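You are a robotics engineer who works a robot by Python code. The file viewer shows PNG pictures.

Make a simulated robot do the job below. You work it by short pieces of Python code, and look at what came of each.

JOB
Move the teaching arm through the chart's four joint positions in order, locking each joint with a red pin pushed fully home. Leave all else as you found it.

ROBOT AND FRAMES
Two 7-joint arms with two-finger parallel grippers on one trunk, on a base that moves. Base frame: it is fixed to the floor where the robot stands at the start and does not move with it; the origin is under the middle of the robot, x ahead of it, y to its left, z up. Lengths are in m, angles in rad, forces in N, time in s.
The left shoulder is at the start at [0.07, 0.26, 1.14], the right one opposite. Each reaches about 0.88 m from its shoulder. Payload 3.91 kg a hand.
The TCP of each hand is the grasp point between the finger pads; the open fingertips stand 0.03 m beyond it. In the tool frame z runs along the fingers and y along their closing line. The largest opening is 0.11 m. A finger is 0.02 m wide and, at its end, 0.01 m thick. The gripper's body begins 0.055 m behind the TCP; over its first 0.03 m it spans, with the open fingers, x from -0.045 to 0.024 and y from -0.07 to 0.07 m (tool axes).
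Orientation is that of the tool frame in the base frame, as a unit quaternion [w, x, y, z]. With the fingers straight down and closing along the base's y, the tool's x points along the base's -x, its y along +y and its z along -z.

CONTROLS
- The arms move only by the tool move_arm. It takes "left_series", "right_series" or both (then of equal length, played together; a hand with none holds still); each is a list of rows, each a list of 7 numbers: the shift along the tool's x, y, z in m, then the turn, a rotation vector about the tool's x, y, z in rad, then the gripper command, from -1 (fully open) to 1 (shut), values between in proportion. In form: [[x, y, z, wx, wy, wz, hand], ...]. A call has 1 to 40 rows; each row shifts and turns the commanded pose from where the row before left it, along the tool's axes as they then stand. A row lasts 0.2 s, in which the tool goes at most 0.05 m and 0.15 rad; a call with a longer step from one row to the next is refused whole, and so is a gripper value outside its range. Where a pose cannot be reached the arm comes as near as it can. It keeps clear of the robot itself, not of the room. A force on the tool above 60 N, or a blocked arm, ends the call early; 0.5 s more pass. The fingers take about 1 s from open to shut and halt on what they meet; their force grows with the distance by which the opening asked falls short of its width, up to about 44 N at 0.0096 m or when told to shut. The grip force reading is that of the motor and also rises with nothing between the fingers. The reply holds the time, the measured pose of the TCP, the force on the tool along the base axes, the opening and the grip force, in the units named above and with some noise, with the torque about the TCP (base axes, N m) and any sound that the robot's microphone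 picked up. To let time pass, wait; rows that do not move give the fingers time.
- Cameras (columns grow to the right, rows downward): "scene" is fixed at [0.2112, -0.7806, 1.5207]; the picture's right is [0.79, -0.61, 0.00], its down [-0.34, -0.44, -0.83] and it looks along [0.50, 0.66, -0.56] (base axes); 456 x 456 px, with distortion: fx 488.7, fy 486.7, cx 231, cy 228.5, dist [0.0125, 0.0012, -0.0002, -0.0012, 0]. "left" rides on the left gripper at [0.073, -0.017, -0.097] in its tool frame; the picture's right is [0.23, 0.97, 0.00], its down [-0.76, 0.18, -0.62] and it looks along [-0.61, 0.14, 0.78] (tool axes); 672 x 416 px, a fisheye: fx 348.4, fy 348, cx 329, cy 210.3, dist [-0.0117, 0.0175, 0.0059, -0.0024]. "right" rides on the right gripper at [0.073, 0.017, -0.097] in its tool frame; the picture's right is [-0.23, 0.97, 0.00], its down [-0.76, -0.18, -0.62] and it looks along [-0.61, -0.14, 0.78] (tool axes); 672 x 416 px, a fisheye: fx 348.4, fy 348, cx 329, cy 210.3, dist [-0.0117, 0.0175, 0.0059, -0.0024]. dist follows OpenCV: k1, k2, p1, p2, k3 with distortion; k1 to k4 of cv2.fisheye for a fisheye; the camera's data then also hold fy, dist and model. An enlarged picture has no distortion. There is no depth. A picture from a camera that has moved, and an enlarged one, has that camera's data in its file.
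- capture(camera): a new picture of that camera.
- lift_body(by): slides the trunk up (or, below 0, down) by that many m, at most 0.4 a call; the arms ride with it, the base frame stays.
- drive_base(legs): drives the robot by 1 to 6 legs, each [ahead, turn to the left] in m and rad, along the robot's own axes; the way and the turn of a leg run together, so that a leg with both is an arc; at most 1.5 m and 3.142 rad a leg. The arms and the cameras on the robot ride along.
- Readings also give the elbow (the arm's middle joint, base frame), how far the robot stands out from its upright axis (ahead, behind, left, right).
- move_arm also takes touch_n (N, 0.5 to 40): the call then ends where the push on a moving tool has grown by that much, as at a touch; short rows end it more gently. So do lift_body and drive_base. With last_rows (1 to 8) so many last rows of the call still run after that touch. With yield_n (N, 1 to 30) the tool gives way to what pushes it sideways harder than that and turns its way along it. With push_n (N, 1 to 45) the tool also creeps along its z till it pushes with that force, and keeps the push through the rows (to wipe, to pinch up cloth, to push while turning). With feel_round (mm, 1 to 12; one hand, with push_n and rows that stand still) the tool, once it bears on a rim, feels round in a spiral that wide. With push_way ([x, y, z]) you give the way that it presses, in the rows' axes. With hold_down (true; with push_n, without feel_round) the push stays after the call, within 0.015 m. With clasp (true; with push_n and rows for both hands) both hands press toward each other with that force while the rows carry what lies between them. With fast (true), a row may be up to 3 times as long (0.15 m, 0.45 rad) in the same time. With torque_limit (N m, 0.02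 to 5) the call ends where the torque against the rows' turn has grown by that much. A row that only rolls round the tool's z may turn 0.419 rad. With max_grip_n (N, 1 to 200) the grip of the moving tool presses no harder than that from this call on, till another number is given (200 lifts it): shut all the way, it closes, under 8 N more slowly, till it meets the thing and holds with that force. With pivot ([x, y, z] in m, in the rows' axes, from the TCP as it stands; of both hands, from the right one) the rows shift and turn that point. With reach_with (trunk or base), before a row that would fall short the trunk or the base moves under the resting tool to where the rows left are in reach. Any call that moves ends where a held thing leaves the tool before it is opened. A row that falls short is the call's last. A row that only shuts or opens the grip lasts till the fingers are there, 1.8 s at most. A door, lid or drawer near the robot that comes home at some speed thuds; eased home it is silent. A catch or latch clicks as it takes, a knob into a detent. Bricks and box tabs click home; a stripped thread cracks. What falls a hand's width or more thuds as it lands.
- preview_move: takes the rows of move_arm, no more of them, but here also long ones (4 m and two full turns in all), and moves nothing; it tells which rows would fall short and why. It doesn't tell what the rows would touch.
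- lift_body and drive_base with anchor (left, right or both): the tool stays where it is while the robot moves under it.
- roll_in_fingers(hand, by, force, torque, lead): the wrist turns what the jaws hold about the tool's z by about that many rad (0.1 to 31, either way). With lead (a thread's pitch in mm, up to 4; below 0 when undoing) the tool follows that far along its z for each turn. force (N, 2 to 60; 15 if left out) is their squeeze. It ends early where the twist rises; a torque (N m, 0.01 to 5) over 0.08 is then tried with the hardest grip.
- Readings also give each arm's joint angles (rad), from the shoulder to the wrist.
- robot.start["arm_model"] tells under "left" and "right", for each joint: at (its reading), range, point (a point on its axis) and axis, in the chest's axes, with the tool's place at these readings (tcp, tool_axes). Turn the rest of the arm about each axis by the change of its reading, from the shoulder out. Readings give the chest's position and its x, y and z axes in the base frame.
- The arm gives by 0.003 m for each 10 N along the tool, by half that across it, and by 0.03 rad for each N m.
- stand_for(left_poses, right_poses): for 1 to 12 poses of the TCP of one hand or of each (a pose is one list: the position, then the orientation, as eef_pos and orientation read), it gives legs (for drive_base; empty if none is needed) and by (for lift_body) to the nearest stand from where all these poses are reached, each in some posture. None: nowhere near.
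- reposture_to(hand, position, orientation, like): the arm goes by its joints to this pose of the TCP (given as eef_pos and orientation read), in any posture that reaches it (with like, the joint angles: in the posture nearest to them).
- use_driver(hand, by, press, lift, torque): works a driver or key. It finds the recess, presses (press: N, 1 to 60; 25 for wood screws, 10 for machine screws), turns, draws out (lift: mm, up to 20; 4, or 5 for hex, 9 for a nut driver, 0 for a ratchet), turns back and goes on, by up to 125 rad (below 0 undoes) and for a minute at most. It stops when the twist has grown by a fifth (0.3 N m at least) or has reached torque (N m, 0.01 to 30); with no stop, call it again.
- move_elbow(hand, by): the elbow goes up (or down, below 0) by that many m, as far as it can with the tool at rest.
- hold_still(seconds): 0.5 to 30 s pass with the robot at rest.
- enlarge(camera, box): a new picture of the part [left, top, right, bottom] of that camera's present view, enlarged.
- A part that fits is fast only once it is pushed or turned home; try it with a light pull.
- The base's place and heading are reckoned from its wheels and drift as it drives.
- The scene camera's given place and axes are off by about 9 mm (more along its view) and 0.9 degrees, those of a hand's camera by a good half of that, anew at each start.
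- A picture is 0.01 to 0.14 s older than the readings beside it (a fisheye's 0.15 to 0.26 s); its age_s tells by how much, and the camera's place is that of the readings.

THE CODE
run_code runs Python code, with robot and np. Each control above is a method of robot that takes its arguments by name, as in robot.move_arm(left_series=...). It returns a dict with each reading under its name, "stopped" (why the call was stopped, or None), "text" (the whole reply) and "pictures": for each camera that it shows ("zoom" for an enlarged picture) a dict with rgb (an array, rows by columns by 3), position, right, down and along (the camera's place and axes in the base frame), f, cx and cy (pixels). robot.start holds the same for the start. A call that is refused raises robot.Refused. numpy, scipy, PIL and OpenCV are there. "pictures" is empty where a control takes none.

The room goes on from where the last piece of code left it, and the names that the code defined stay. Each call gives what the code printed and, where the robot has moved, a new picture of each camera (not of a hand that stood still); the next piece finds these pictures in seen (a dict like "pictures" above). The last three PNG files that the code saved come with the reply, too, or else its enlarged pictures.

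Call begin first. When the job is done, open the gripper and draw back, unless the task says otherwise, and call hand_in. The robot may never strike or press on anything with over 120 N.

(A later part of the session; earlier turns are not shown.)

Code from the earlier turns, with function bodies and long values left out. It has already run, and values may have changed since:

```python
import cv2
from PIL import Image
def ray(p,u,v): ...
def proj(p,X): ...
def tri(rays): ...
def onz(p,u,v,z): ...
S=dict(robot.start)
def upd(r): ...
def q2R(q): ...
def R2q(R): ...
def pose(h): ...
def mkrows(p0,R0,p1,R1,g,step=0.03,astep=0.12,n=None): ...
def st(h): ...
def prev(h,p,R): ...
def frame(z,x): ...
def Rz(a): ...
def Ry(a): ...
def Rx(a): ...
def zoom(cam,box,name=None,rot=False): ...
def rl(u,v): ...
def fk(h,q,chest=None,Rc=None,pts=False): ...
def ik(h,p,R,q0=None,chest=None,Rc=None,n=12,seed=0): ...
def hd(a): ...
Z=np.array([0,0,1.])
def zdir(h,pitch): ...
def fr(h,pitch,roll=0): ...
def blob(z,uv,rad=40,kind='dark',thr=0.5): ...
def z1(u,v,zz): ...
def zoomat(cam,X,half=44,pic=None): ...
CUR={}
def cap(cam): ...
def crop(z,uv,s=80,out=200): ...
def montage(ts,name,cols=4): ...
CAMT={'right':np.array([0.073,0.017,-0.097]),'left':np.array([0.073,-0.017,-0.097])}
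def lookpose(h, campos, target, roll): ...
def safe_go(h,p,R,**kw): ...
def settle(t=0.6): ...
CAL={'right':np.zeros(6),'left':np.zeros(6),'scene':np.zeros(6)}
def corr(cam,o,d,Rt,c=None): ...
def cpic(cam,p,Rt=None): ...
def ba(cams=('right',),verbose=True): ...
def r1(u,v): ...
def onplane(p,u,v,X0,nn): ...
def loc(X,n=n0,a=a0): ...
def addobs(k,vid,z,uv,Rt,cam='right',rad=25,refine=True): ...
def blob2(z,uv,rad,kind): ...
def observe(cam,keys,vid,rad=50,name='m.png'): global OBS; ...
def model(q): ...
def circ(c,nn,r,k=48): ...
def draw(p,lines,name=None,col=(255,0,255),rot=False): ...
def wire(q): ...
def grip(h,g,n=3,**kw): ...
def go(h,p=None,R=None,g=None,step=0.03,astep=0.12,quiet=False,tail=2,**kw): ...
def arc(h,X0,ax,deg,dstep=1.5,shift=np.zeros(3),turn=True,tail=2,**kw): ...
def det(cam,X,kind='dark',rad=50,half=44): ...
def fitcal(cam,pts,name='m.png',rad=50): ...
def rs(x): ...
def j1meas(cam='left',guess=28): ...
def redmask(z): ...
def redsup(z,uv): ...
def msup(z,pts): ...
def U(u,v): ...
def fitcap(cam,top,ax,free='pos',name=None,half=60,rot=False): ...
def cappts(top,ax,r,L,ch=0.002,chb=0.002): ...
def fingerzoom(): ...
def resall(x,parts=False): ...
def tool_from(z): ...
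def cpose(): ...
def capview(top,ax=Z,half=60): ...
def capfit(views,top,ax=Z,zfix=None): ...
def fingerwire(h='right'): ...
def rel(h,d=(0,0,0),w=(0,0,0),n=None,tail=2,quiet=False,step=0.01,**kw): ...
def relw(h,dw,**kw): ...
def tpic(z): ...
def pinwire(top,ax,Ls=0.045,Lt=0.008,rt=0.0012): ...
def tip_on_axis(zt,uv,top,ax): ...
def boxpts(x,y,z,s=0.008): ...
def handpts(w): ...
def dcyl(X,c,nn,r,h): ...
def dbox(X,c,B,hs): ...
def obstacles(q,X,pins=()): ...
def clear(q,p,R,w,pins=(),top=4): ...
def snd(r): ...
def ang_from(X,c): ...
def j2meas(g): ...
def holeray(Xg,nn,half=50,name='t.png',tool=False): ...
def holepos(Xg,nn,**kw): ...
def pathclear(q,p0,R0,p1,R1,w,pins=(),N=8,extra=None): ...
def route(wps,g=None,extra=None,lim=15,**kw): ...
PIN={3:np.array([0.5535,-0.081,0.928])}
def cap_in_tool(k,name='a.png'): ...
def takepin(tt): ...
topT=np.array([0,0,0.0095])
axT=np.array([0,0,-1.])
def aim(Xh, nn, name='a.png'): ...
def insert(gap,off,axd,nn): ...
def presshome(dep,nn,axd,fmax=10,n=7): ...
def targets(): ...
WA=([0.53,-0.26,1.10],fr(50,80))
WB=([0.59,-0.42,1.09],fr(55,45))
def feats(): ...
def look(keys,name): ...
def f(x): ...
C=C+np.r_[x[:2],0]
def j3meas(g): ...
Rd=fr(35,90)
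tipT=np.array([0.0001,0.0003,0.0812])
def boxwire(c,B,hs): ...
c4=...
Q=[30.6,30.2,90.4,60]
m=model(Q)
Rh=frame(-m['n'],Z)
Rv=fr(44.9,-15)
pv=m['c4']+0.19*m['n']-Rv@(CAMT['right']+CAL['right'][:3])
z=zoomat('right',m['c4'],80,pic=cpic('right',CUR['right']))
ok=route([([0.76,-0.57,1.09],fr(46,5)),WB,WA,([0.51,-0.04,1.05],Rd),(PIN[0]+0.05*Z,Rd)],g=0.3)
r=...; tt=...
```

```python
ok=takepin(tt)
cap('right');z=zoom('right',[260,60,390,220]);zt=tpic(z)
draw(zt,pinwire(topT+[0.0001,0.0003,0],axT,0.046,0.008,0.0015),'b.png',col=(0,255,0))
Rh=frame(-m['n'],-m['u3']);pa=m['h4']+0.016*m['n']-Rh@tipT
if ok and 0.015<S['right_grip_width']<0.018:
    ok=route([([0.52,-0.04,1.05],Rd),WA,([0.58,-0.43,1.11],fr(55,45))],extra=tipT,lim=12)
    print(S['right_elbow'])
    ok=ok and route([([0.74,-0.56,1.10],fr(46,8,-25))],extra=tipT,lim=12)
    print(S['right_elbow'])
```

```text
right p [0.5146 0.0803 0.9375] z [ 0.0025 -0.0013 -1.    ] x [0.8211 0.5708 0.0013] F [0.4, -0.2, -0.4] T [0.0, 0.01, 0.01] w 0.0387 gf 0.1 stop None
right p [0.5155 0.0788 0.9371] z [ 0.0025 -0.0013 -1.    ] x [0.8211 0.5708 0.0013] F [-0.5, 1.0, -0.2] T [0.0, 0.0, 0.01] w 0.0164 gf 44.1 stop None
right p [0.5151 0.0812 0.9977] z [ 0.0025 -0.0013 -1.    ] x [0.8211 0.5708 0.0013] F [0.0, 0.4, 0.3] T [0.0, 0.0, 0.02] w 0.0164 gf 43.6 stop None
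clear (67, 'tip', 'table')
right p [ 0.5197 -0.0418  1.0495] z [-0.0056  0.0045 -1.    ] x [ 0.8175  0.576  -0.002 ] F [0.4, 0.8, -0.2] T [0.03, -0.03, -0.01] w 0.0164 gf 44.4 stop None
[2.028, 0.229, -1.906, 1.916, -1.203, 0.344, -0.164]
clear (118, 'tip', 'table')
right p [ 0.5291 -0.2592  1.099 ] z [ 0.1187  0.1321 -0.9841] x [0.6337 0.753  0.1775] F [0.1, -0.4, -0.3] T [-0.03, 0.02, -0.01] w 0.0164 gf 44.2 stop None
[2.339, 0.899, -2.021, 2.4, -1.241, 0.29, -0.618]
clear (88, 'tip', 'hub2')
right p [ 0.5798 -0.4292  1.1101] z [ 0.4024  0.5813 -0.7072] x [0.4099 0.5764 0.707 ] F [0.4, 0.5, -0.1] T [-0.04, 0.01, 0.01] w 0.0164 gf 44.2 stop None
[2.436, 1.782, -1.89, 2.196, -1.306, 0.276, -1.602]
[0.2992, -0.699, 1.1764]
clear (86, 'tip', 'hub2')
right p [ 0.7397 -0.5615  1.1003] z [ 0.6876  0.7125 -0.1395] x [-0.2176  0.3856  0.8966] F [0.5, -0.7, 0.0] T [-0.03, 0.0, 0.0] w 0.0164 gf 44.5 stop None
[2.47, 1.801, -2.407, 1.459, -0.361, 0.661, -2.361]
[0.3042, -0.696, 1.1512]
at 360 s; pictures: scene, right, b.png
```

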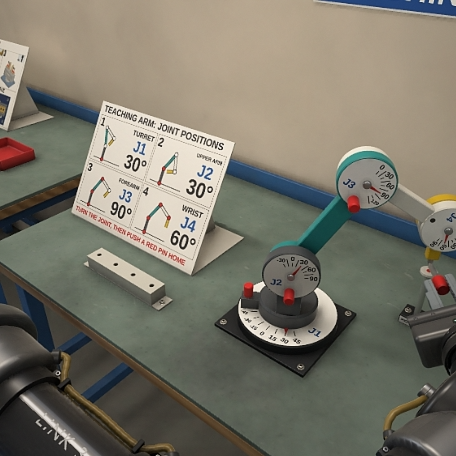

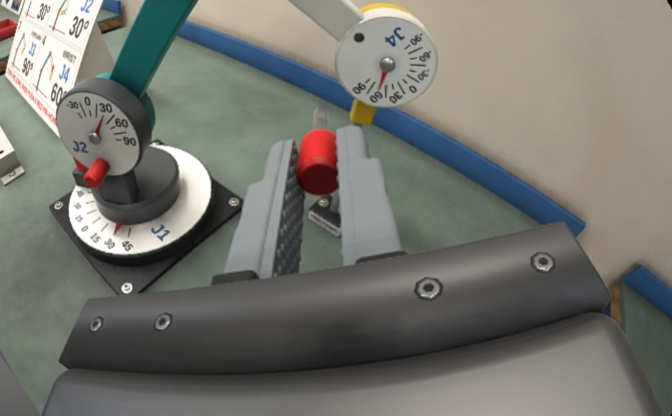

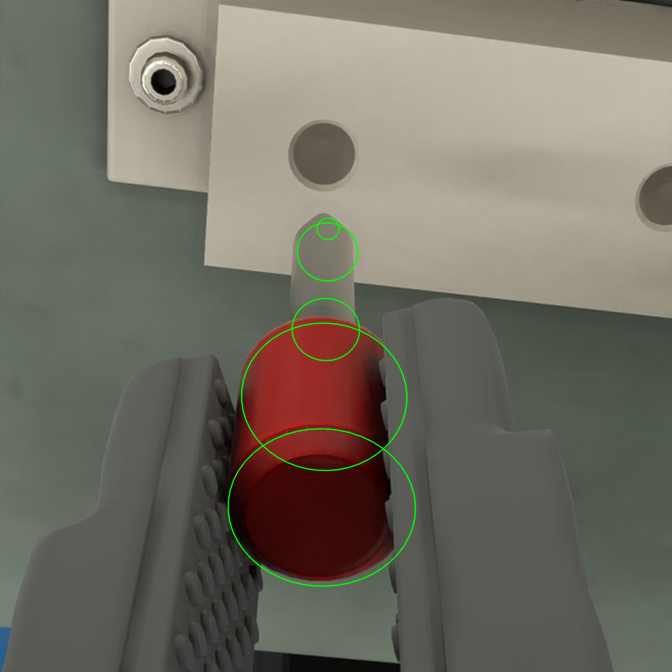

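```python
tipT=np.array([0.0007,-0.0003,0.0815]);pa=m['h4']+0.016*m['n']-Rh@tipT
r=upd(robot.move_elbow(hand='right',by=0.08));print(S['right_elbow'],S['right_joint angles']);settle()
ok=route([(pa+0.03*m['n'],Rh),(pa,Rh)],extra=tipT,lim=12)
if ok: settle();gap,off,axd=aim(m['h4'],m['n']);print(S['right_elbow'])
```

```text
[0.3162, -0.696, 1.2301] [1.152, 1.677, -1.587, 1.452, 0.318, 0.67, -2.002]
clear (46, 'tip', 'hub4')
right p [ 0.7975 -0.5353  1.1014] z [ 0.7107  0.7034 -0.0034] x [-0.605   0.6137  0.5073] F [0.0, 1.0, -0.7] T [-0.01, 0.0, -0.02] w 0.0164 gf 43.7 stop None
[1.094, 1.496, -1.583, 1.278, 0.552, 0.627, -2.482]
clear (16, 'tip', 'hub4')
right p [ 0.8161 -0.515   1.1037] z [0.7046 0.7095 0.0038] x [-0.6115  0.6046  0.5104] F [0.4, -0.6, 0.0] T [-0.01, 0.02, 0.02] w 0.0164 gf 44.6 stop None
[1.121, 1.442, -1.56, 1.251, 0.496, 0.616, -2.505]
hole in tool [-0.0004 -0.0013  0.0991] gap 0.017610266834460153 lateral [-0.001 -0.001 -0.   ] axis in tool [-0.0072 -0.0009  1.    ]
[0.3934, -0.6607, 1.1923]
at 367 s; pictures: scene, right, a.png
```

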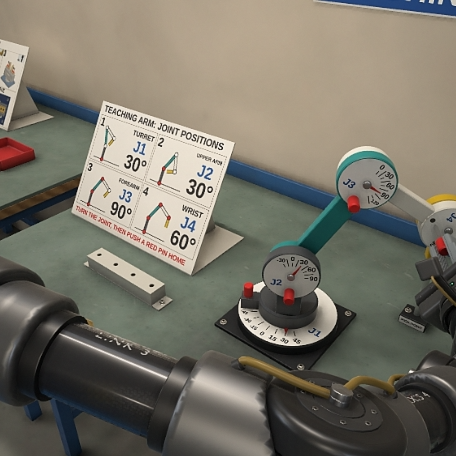

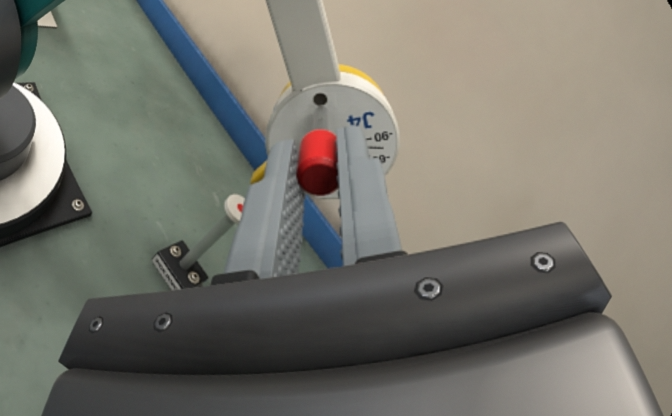

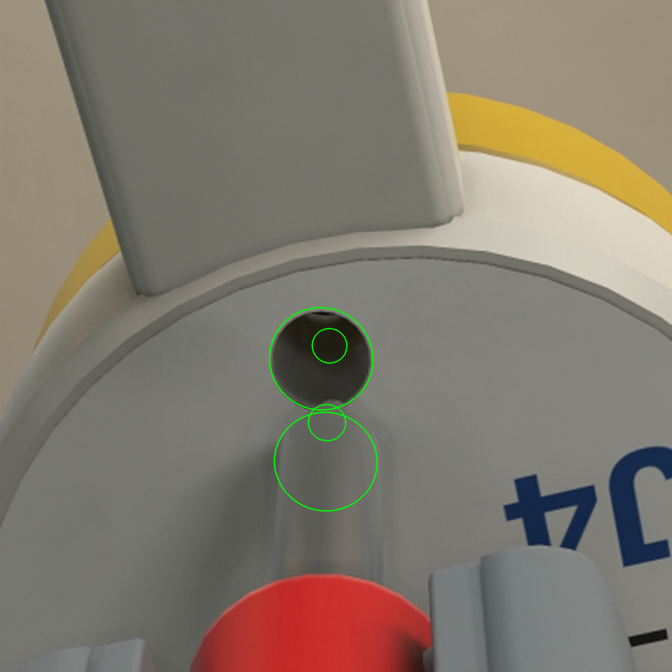

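```python
tipT=np.array([0.0011,0.0001,0.0815])
r=rel('right',(-0.0014,-0.0014,0.002),step=0.001,tail=4)
gap,off,axd=aim(m['h4'],m['n'],name='c.png')
if np.linalg.norm(off)<0.002:
    dep=insert(gap,off,axd,m['n']);print(S['right_joint angles'])
```

```text
right p [ 0.8181 -0.5142  1.1021] z [0.7046 0.7095 0.0038] x [-0.6115  0.6046  0.5104] F [0.0, -0.2, 0.5] T [0.0, 0.0, 0.01] w 0.0164 gf 43.7 stop None
hole in tool [0.0012 0.0005 0.0954] gap 0.013918718960255922 lateral [0.0002 0.0004 0.    ] axis in tool [-0.0056 -0.0006  1.    ]
right p [ 0.8256 -0.5073  1.1035] z [0.7046 0.7095 0.0038] x [-0.6115  0.6046  0.5104] F [-0.2, 0.7, -0.5] T [-0.03, 0.02, -0.01] w 0.0164 gf 44.0 stop None
right p [ 0.838  -0.4931  1.1022] z [0.7046 0.7095 0.0038] x [-0.6115  0.6046  0.5104] F [0.4, -0.1, -0.2] T [-0.02, -0.01, 0.02] w 0.0164 gf 43.7 stop None
depth 0.015071570431821507
right p [ 0.8595 -0.473   1.1028] z [0.704  0.7102 0.0027] x [-0.612   0.6048  0.5097] F [-1.1, 0.8, -1.0] T [-0.05, 0.06, 0.02] w 0.0164 gf 44.5 stop None
depth 0.044488432722734894
[1.178, 1.316, -1.541, 1.169, 0.394, 0.586, -2.55]
at 376 s; pictures: scene, right, c.png, a.png, b.png
```

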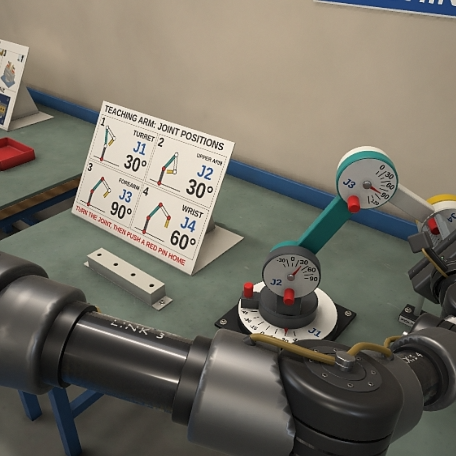

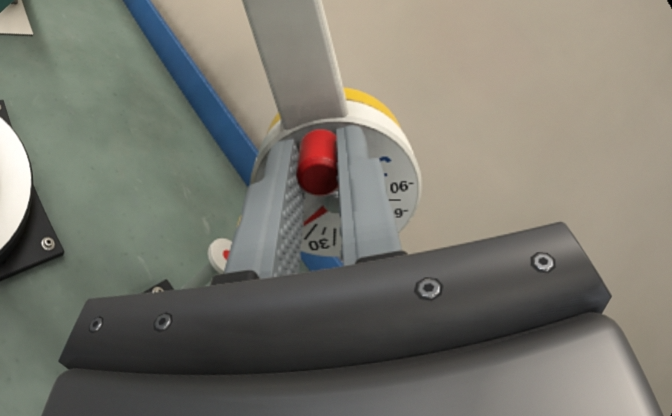

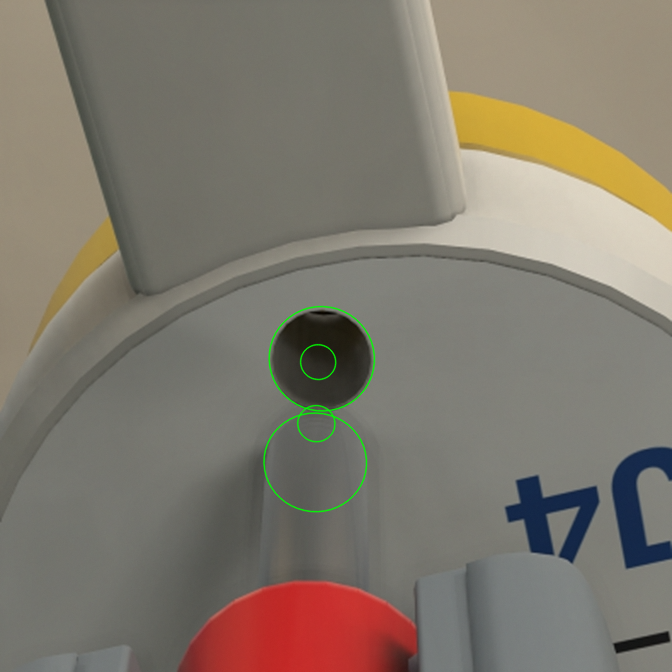

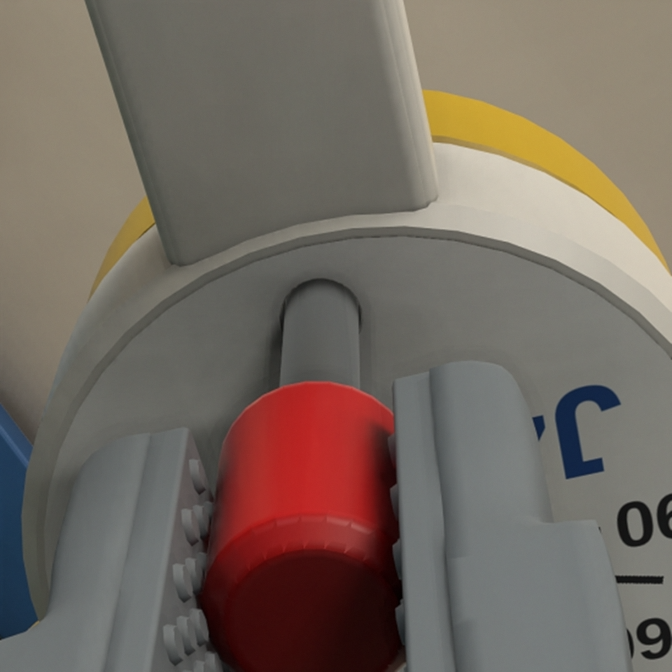

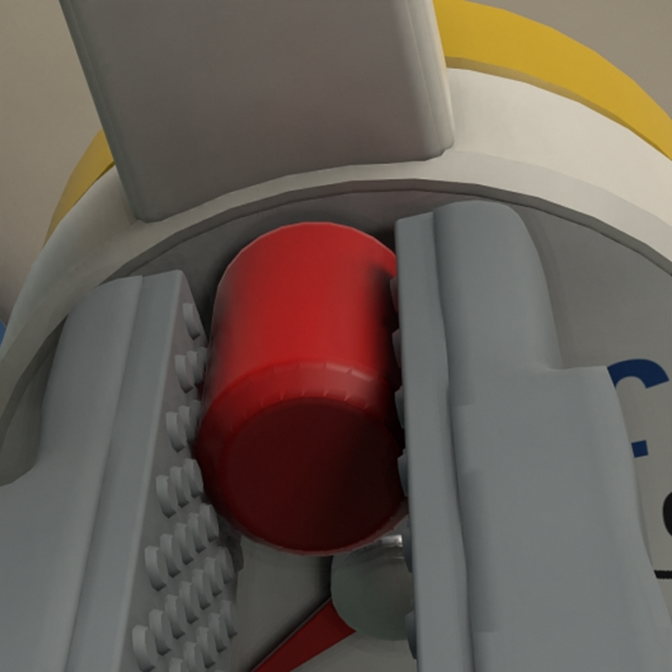

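```python
presshome(dep,m['n'],axd,fmax=6.5)
z=zoom('right',[260,90,390,220],'b.png')
```

```text
depth 0.0453 push 0.2 [0.9, -1.2, -0.3] None
depth 0.0492 push -0.1 [-0.1, 0.3, -2.5] None
depth 0.0491 push 1.6 [-2.6, 0.4, -3.0] None
depth 0.0496 push 4.7 [-4.1, -2.6, -2.7] None
depth 0.0511 push 6.0 [-5.1, -3.4, -0.4] None
depth 0.0516 push 8.3 [-6.4, -5.4, -2.9] None
at 385 s; pictures: scene, right, b.png
```

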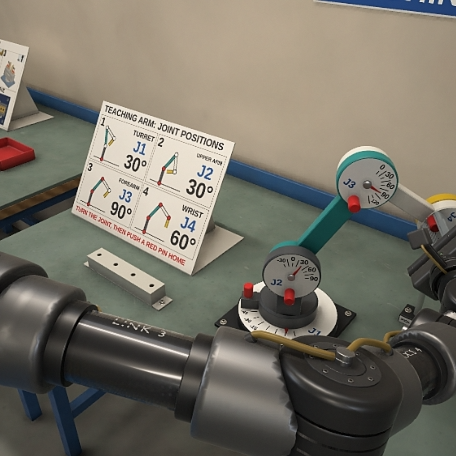

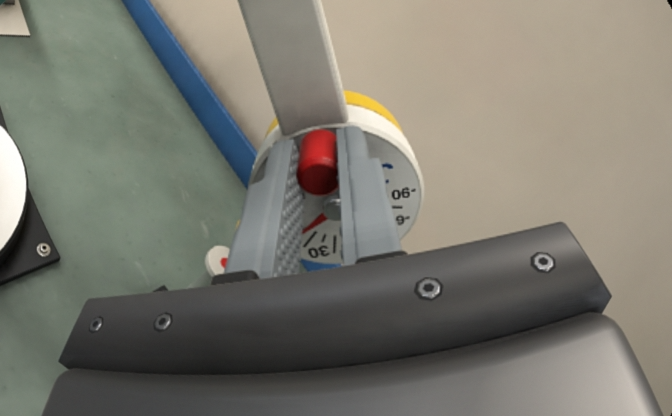

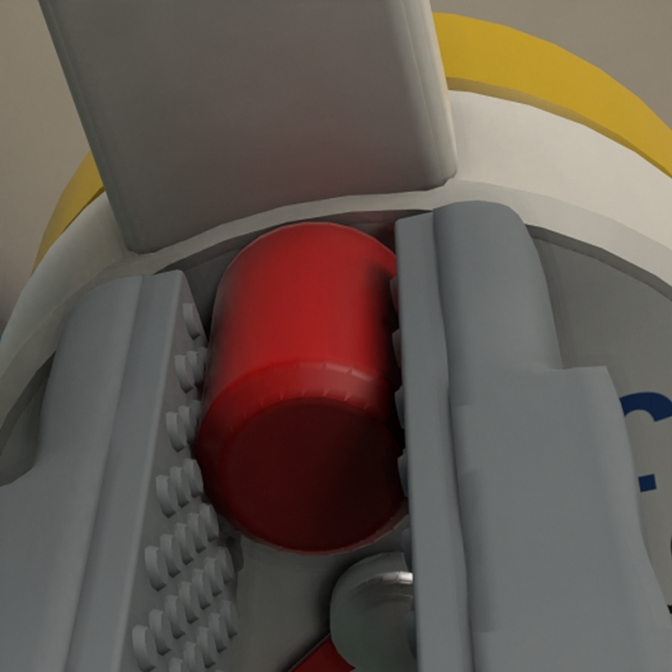

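```python
r=rel('right',-0.0015*axd,step=0.001)
r=grip('right',0.2,4)
r=rel('right',-0.08*axd,step=0.01,tail=3)
PINS=[1,2,3,4];Q=[30.8,30.2,90.4,60];m=model(Q)
cap('right');z=zoom('right',[250,30,410,190],'b.png')
for c,ro in [(m['h4']+0.035*m['n']+0.22*Z,0),(m['h4']+0.035*m['n']+0.20*Z+0.06*m['a'],0)]:
    for R in (fr(45,62),fr(45,62,180),fr(90,62),fr(10,62)):
        p=c-R@CAMT['right'];s=ik('right',p,R,q0=S['right_joint angles'],n=2)
        print(p,R[:,2],clear(Q,p,R,0.045,PINS,1),[(round(a_,2),b_.round(2)) for a_,b_ in s[:1]])
```

```text
right p [ 0.8636 -0.4671  1.1032] z [0.7032 0.711  0.0011] x [-0.6117  0.6041  0.5107] F [-5.3, -2.9, -1.9] T [-0.09, 0.09, 0.11] w 0.0164 gf 43.6 stop None
right p [ 0.8637 -0.4674  1.1029] z [0.7032 0.711  0.0011] x [-0.6117  0.6041  0.5107] F [0.7, 0.8, 0.5] T [0.01, 0.05, -0.04] w 0.0445 gf 0.0 stop None
right p [ 0.8101 -0.5219  1.1016] z [0.7032 0.711  0.0011] x [-0.6117  0.6041  0.5107] F [0.1, 0.2, 0.4] T [-0.03, -0.01, -0.02] w 0.0445 gf 0.0 stop None
[ 0.8365 -0.471   1.2041] [ 0.332   0.332  -0.8829] [(22, 'fing', 'hub3')] [(0.19, array([-0.71,  2.38,  0.23,  0.99, -0.59,  0.95, -1.49]))]
[ 0.9517 -0.4039  1.2726] [ 0.332   0.332  -0.8829] [(93, 'fing', 'hub3b')] []
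[ 0.8449 -0.4885  1.2041] [ 0.      0.4695 -0.8829] [(53, 'fing', 'hub4')] []
[ 0.8403 -0.4562  1.2041] [ 0.4623  0.0815 -0.8829] [(11, 'fing', 'hub3')] [(0.2, array([-0.69,  2.37,  0.45,  1.17, -0.9 ,  0.49, -1.  ]))]
[ 0.879  -0.5133  1.1841] [ 0.332   0.332  -0.8829] [(44, 'fing', 'hub4')] [(0.17, array([-0.96,  2.4 ,  0.03,  0.62,  0.03,  1.21, -1.09]))]
[ 0.9942 -0.4462  1.2526] [ 0.332   0.332  -0.8829] [(97, 'fing', 'hub4b')] []
[ 0.8874 -0.5309  1.1841] [ 0.      0.4695 -0.8829] [(46, 'fing', 'hub4')] []
[ 0.8828 -0.4985  1.1841] [ 0.4623  0.0815 -0.8829] [(29, 'fing', 'hub4')] [(0.26, array([ 2.1 ,  0.75, -2.26,  0.57, -1.21,  0.48, -1.5 ]))]
at 390 s; pictures: scene, right, b.png
```

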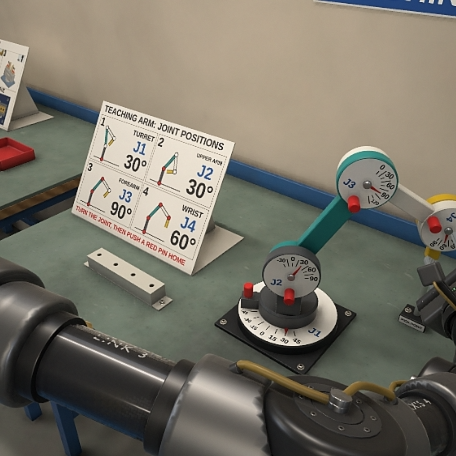

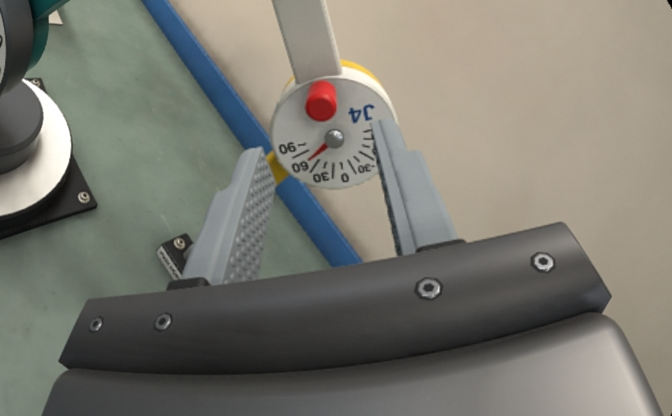

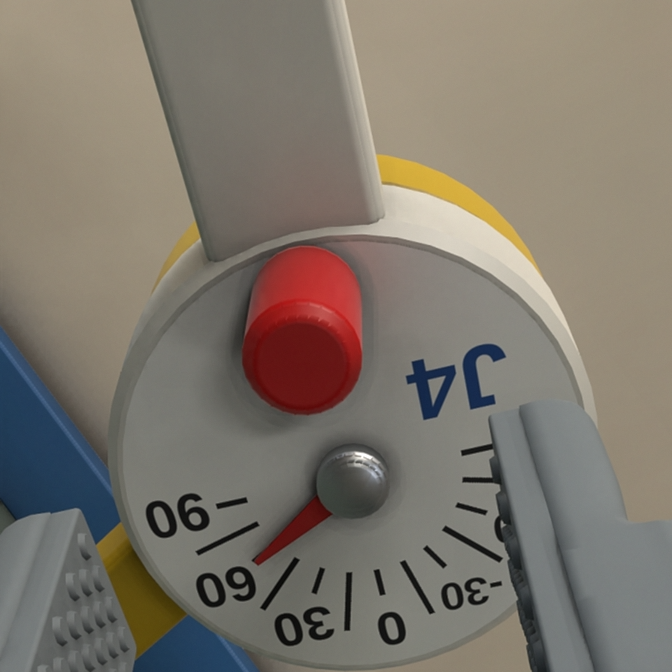

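```python
Rv=fr(-30,58,180);cv=C-0.24*m['a']+0.10*m['n']+1.22*Z;pv=cv-Rv@CAMT['right'];print(pv)
ok=route([([0.75,-0.57,1.10],fr(46,8,-25)),WB,WA,(pv,Rv)],g=-1.0)
if ok:
    settle();cap('right');ts=[]
    for X in (m['lug']+0.012*Z,m['h2']+0.01*m['n'],m['h3']+0.01*m['n'],m['h4']+0.01*m['n']):
        z=zoomat('right',X,36,pic=cpic('right',CUR['right']));ts.append(cv2.resize(z['rgb'][::-1,::-1],(500,500),interpolation=cv2.INTER_AREA) if z is not None else np.zeros((500,500,3),np.uint8))
    montage(ts,'a.png',2)
```

```text
[ 0.5814 -0.2629  1.1764]
clear (67, 'fing', 'pin4')
right p [ 0.7491 -0.5677  1.1004] z [ 0.6931  0.7086 -0.1324] x [-0.2182  0.3812  0.8984] F [-0.1, 0.2, 0.2] T [0.01, 0.01, 0.03] w 0.1101 gf 0.0 stop None
[1.056, 1.649, -1.517, 1.391, 0.37, 0.691, -1.965]
clear (108, 'fing', 'pin3')
right p [ 0.588  -0.4203  1.0899] z [ 0.4006  0.578  -0.711 ] x [0.4032 0.5856 0.7032] F [-0.1, 0.5, -0.2] T [0.0, 0.01, 0.0] w 0.1101 gf 0.1 stop None
[1.03, 1.817, -0.976, 2.203, -0.759, 0.237, -1.611]
clear (77, 'fing', 'hub2')
right p [ 0.533  -0.2623  1.1027] z [ 0.1125  0.1315 -0.9849] x [0.6345 0.7533 0.173 ] F [-0.8, 0.0, 0.7] T [0.0, -0.02, -0.01] w 0.1101 gf 0.0 stop None
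[2.154, 0.939, -1.749, 2.384, -1.415, 0.311, -0.634]
clear (86, 'fing', 'hub2')
right p [ 0.5801 -0.263   1.1749] z [ 0.4554 -0.2569 -0.8524] x [-0.7387  0.4254 -0.5228] F [0.1, -0.6, 0.4] T [0.02, -0.04, 0.01] w 0.1101 gf 0.1 stop None
[2.592, 0.457, -2.281, 2.316, -1.326, 0.216, -2.295]
at 402 s; pictures: scene, right, a.png
```

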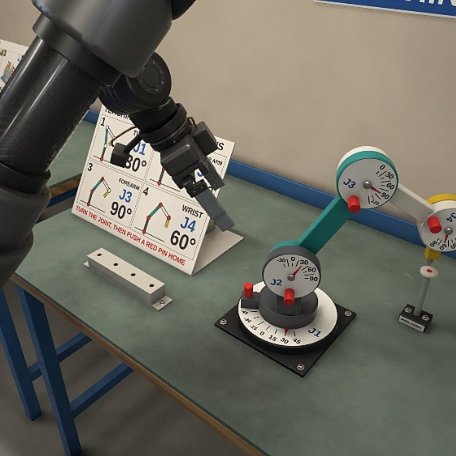

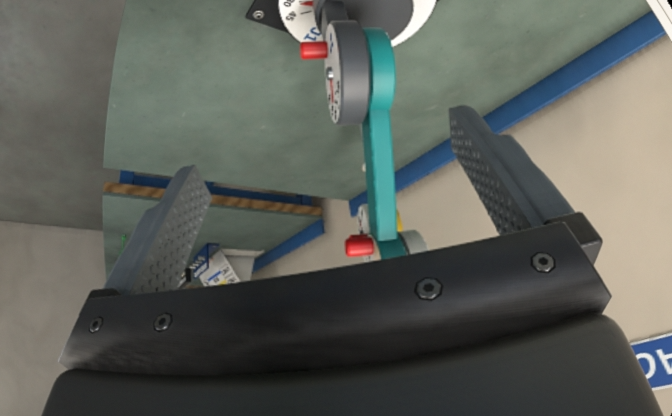

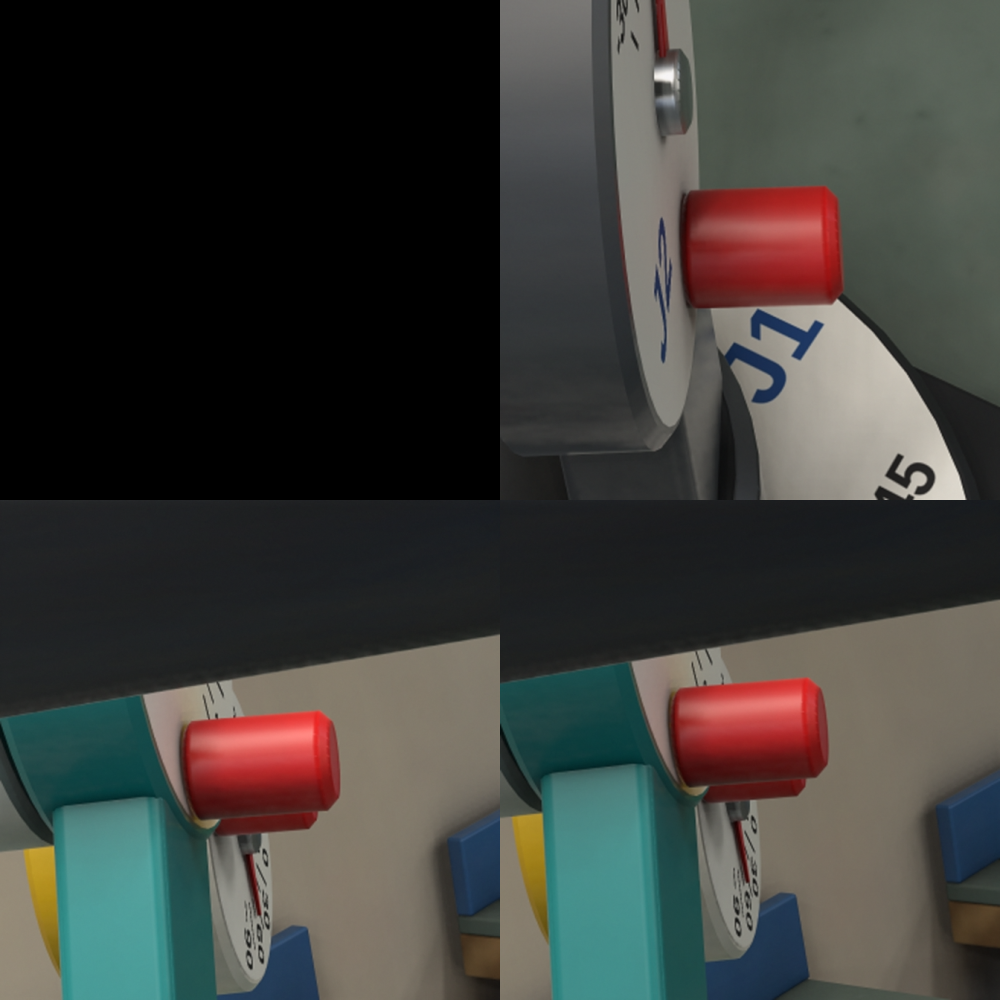

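```python
ok=route([(pv-0.11*Z-0.02*m['a'],Rv)])
if ok:
    settle();cap('right');ts=[]
    for X,hf in ((m['lug']+0.012*Z,40),(m['h4']+0.01*m['n'],24)):
        z=zoomat('right',X,hf,pic=cpic('right',CUR['right']));ts.append(z['rgb'][::-1,::-1].copy() if z is not None else np.zeros((672,672,3),np.uint8))
    montage(ts,'a.png',2)
```

```text
clear (94, 'fing', 'hub2')
right p [ 0.5679 -0.2499  1.0668] z [ 0.4604 -0.2649 -0.8473] x [-0.7333  0.4244 -0.5312] F [-0.1, 0.5, 0.0] T [0.03, 0.02, 0.02] w 0.1101 gf 0.0 stop None
[2.321, 0.333, -2.346, 2.423, -1.269, -0.073, -1.997]
at 404 s; pictures: scene, right, a.png
```

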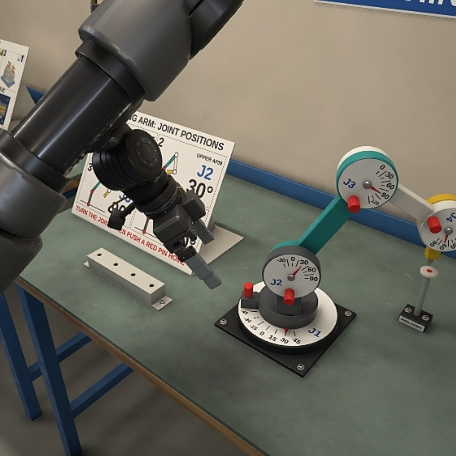

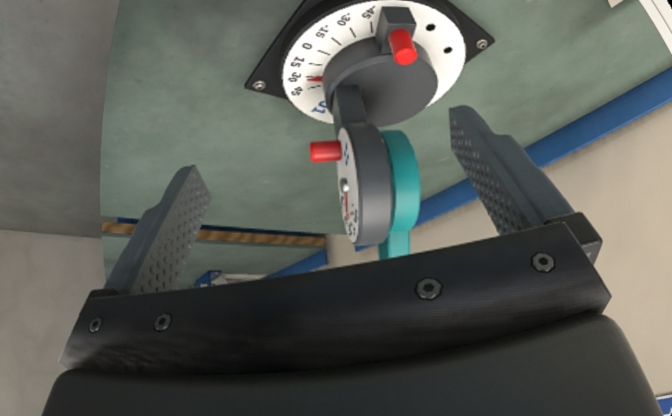

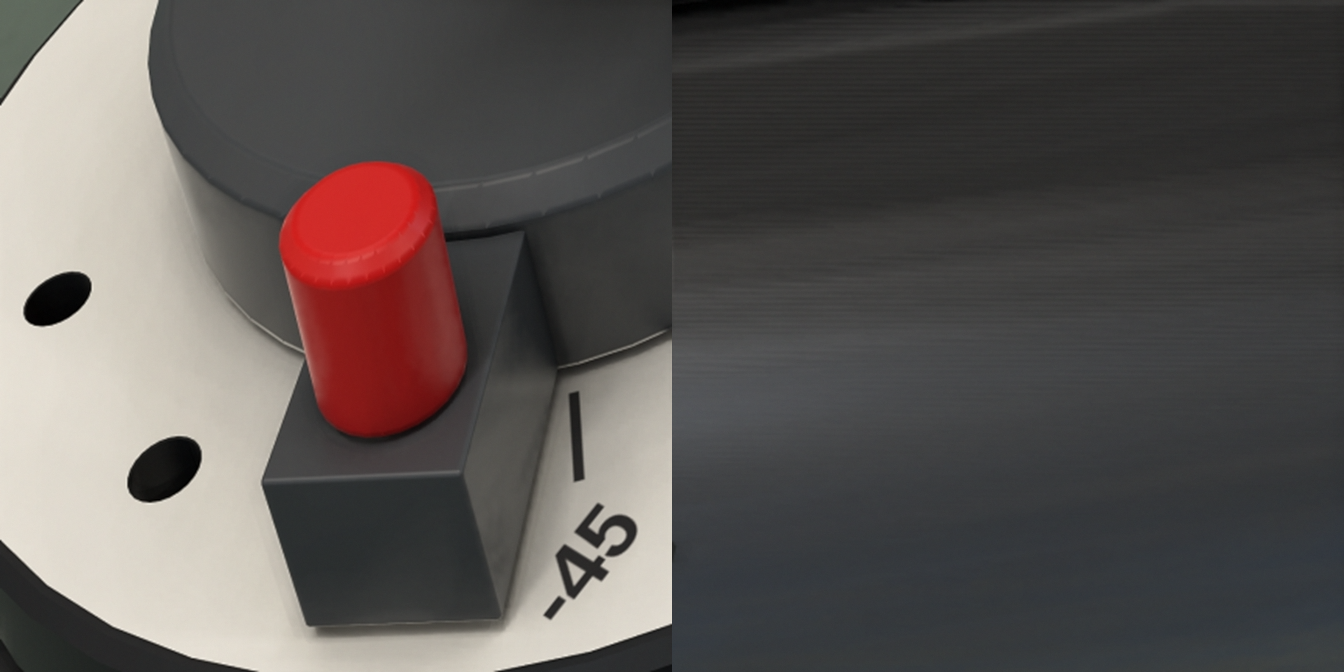

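```python
Rv2=fr(-32,47,180);cv=C-0.27*m['a']+0.10*m['n']+1.14*Z;pv2=cv-Rv2@CAMT['right']
ok=route([(pv2,Rv2)])
if ok:
    settle();cap('right');z=zoomat('right',m['h4']+0.01*m['n'],28,pic=cpic('right',CUR['right']));Image.fromarray(z['rgb'][::-1,::-1]).save('a.png')
```

```text
clear (93, 'fing', 'hub2')
right p [ 0.5622 -0.2458  1.1188] z [ 0.5778 -0.3664 -0.7294] x [-0.6174  0.3884 -0.6841] F [0.5, 0.0, -0.4] T [-0.03, -0.01, 0.02] w 0.1101 gf 0.0 stop None
[2.464, 0.147, -2.375, 2.471, -1.292, 0.007, -1.838]
at 406 s; pictures: scene, right, a.png
```

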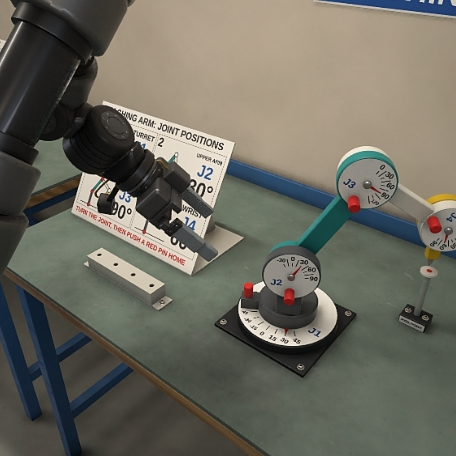

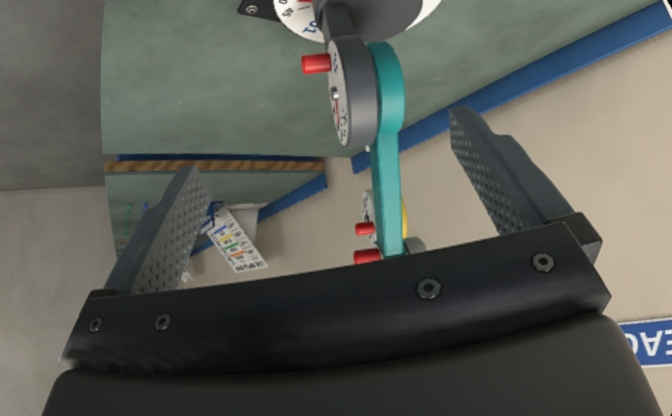

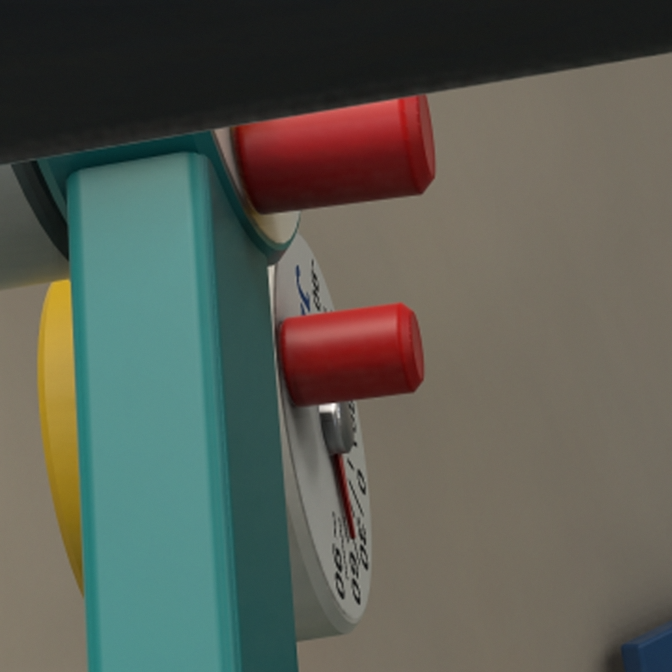

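```python
ok=route([([0.46,-0.10,1.17],fr(5,80,180))])
settle(5.0);st('right');st('left')
z=zoom('scene',[225,235,355,365],'a.png')
z=zoom('scene',[316,140,456,290],'b.png')
```

```text
clear (121, 'fing', 'hub2')
right p [ 0.4596 -0.1007  1.1695] z [ 0.1708  0.0179 -0.9852] x [-0.981  -0.0907 -0.1717] F [0.2, 0.3, 0.2] T [-0.01, 0.03, 0.02] w 0.1101 gf 0.1 stop None
[2.55, 0.281, -2.0, 2.269, -0.976, 0.503, -2.51]
right p [ 0.4596 -0.1004  1.1694] z [ 0.1708  0.0179 -0.9852] x [-0.981  -0.0907 -0.1717] F [-0.8, 0.7, -0.2] T [0.01, 0.05, -0.02] w 0.1101 gf 0.0 stop None
left p [0.2703 0.3273 1.2401] z [ 0.1227  0.1259 -0.9844] x [-0.6995 -0.6927 -0.1758] F [-0.4, 0.1, 0.5] T [0.03, 0.01, 0.01] w 0.1097 gf 0.0 stop None
at 414 s; pictures: scene, right, a.png, b.png
```

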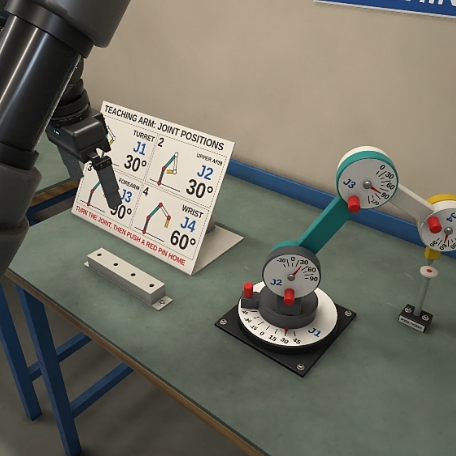

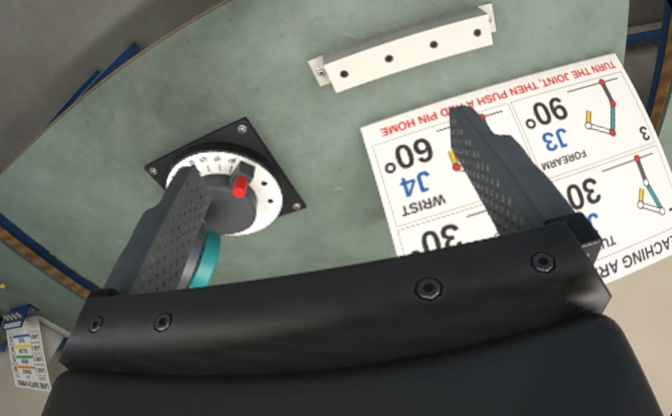

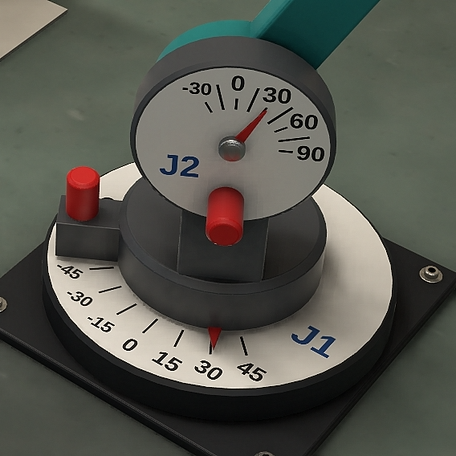

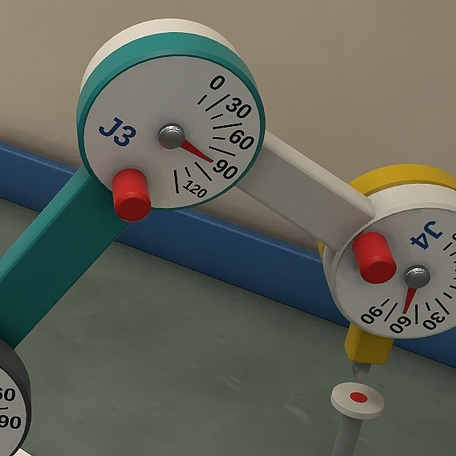

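Request:
hand_in()

```text
Handed in.
```

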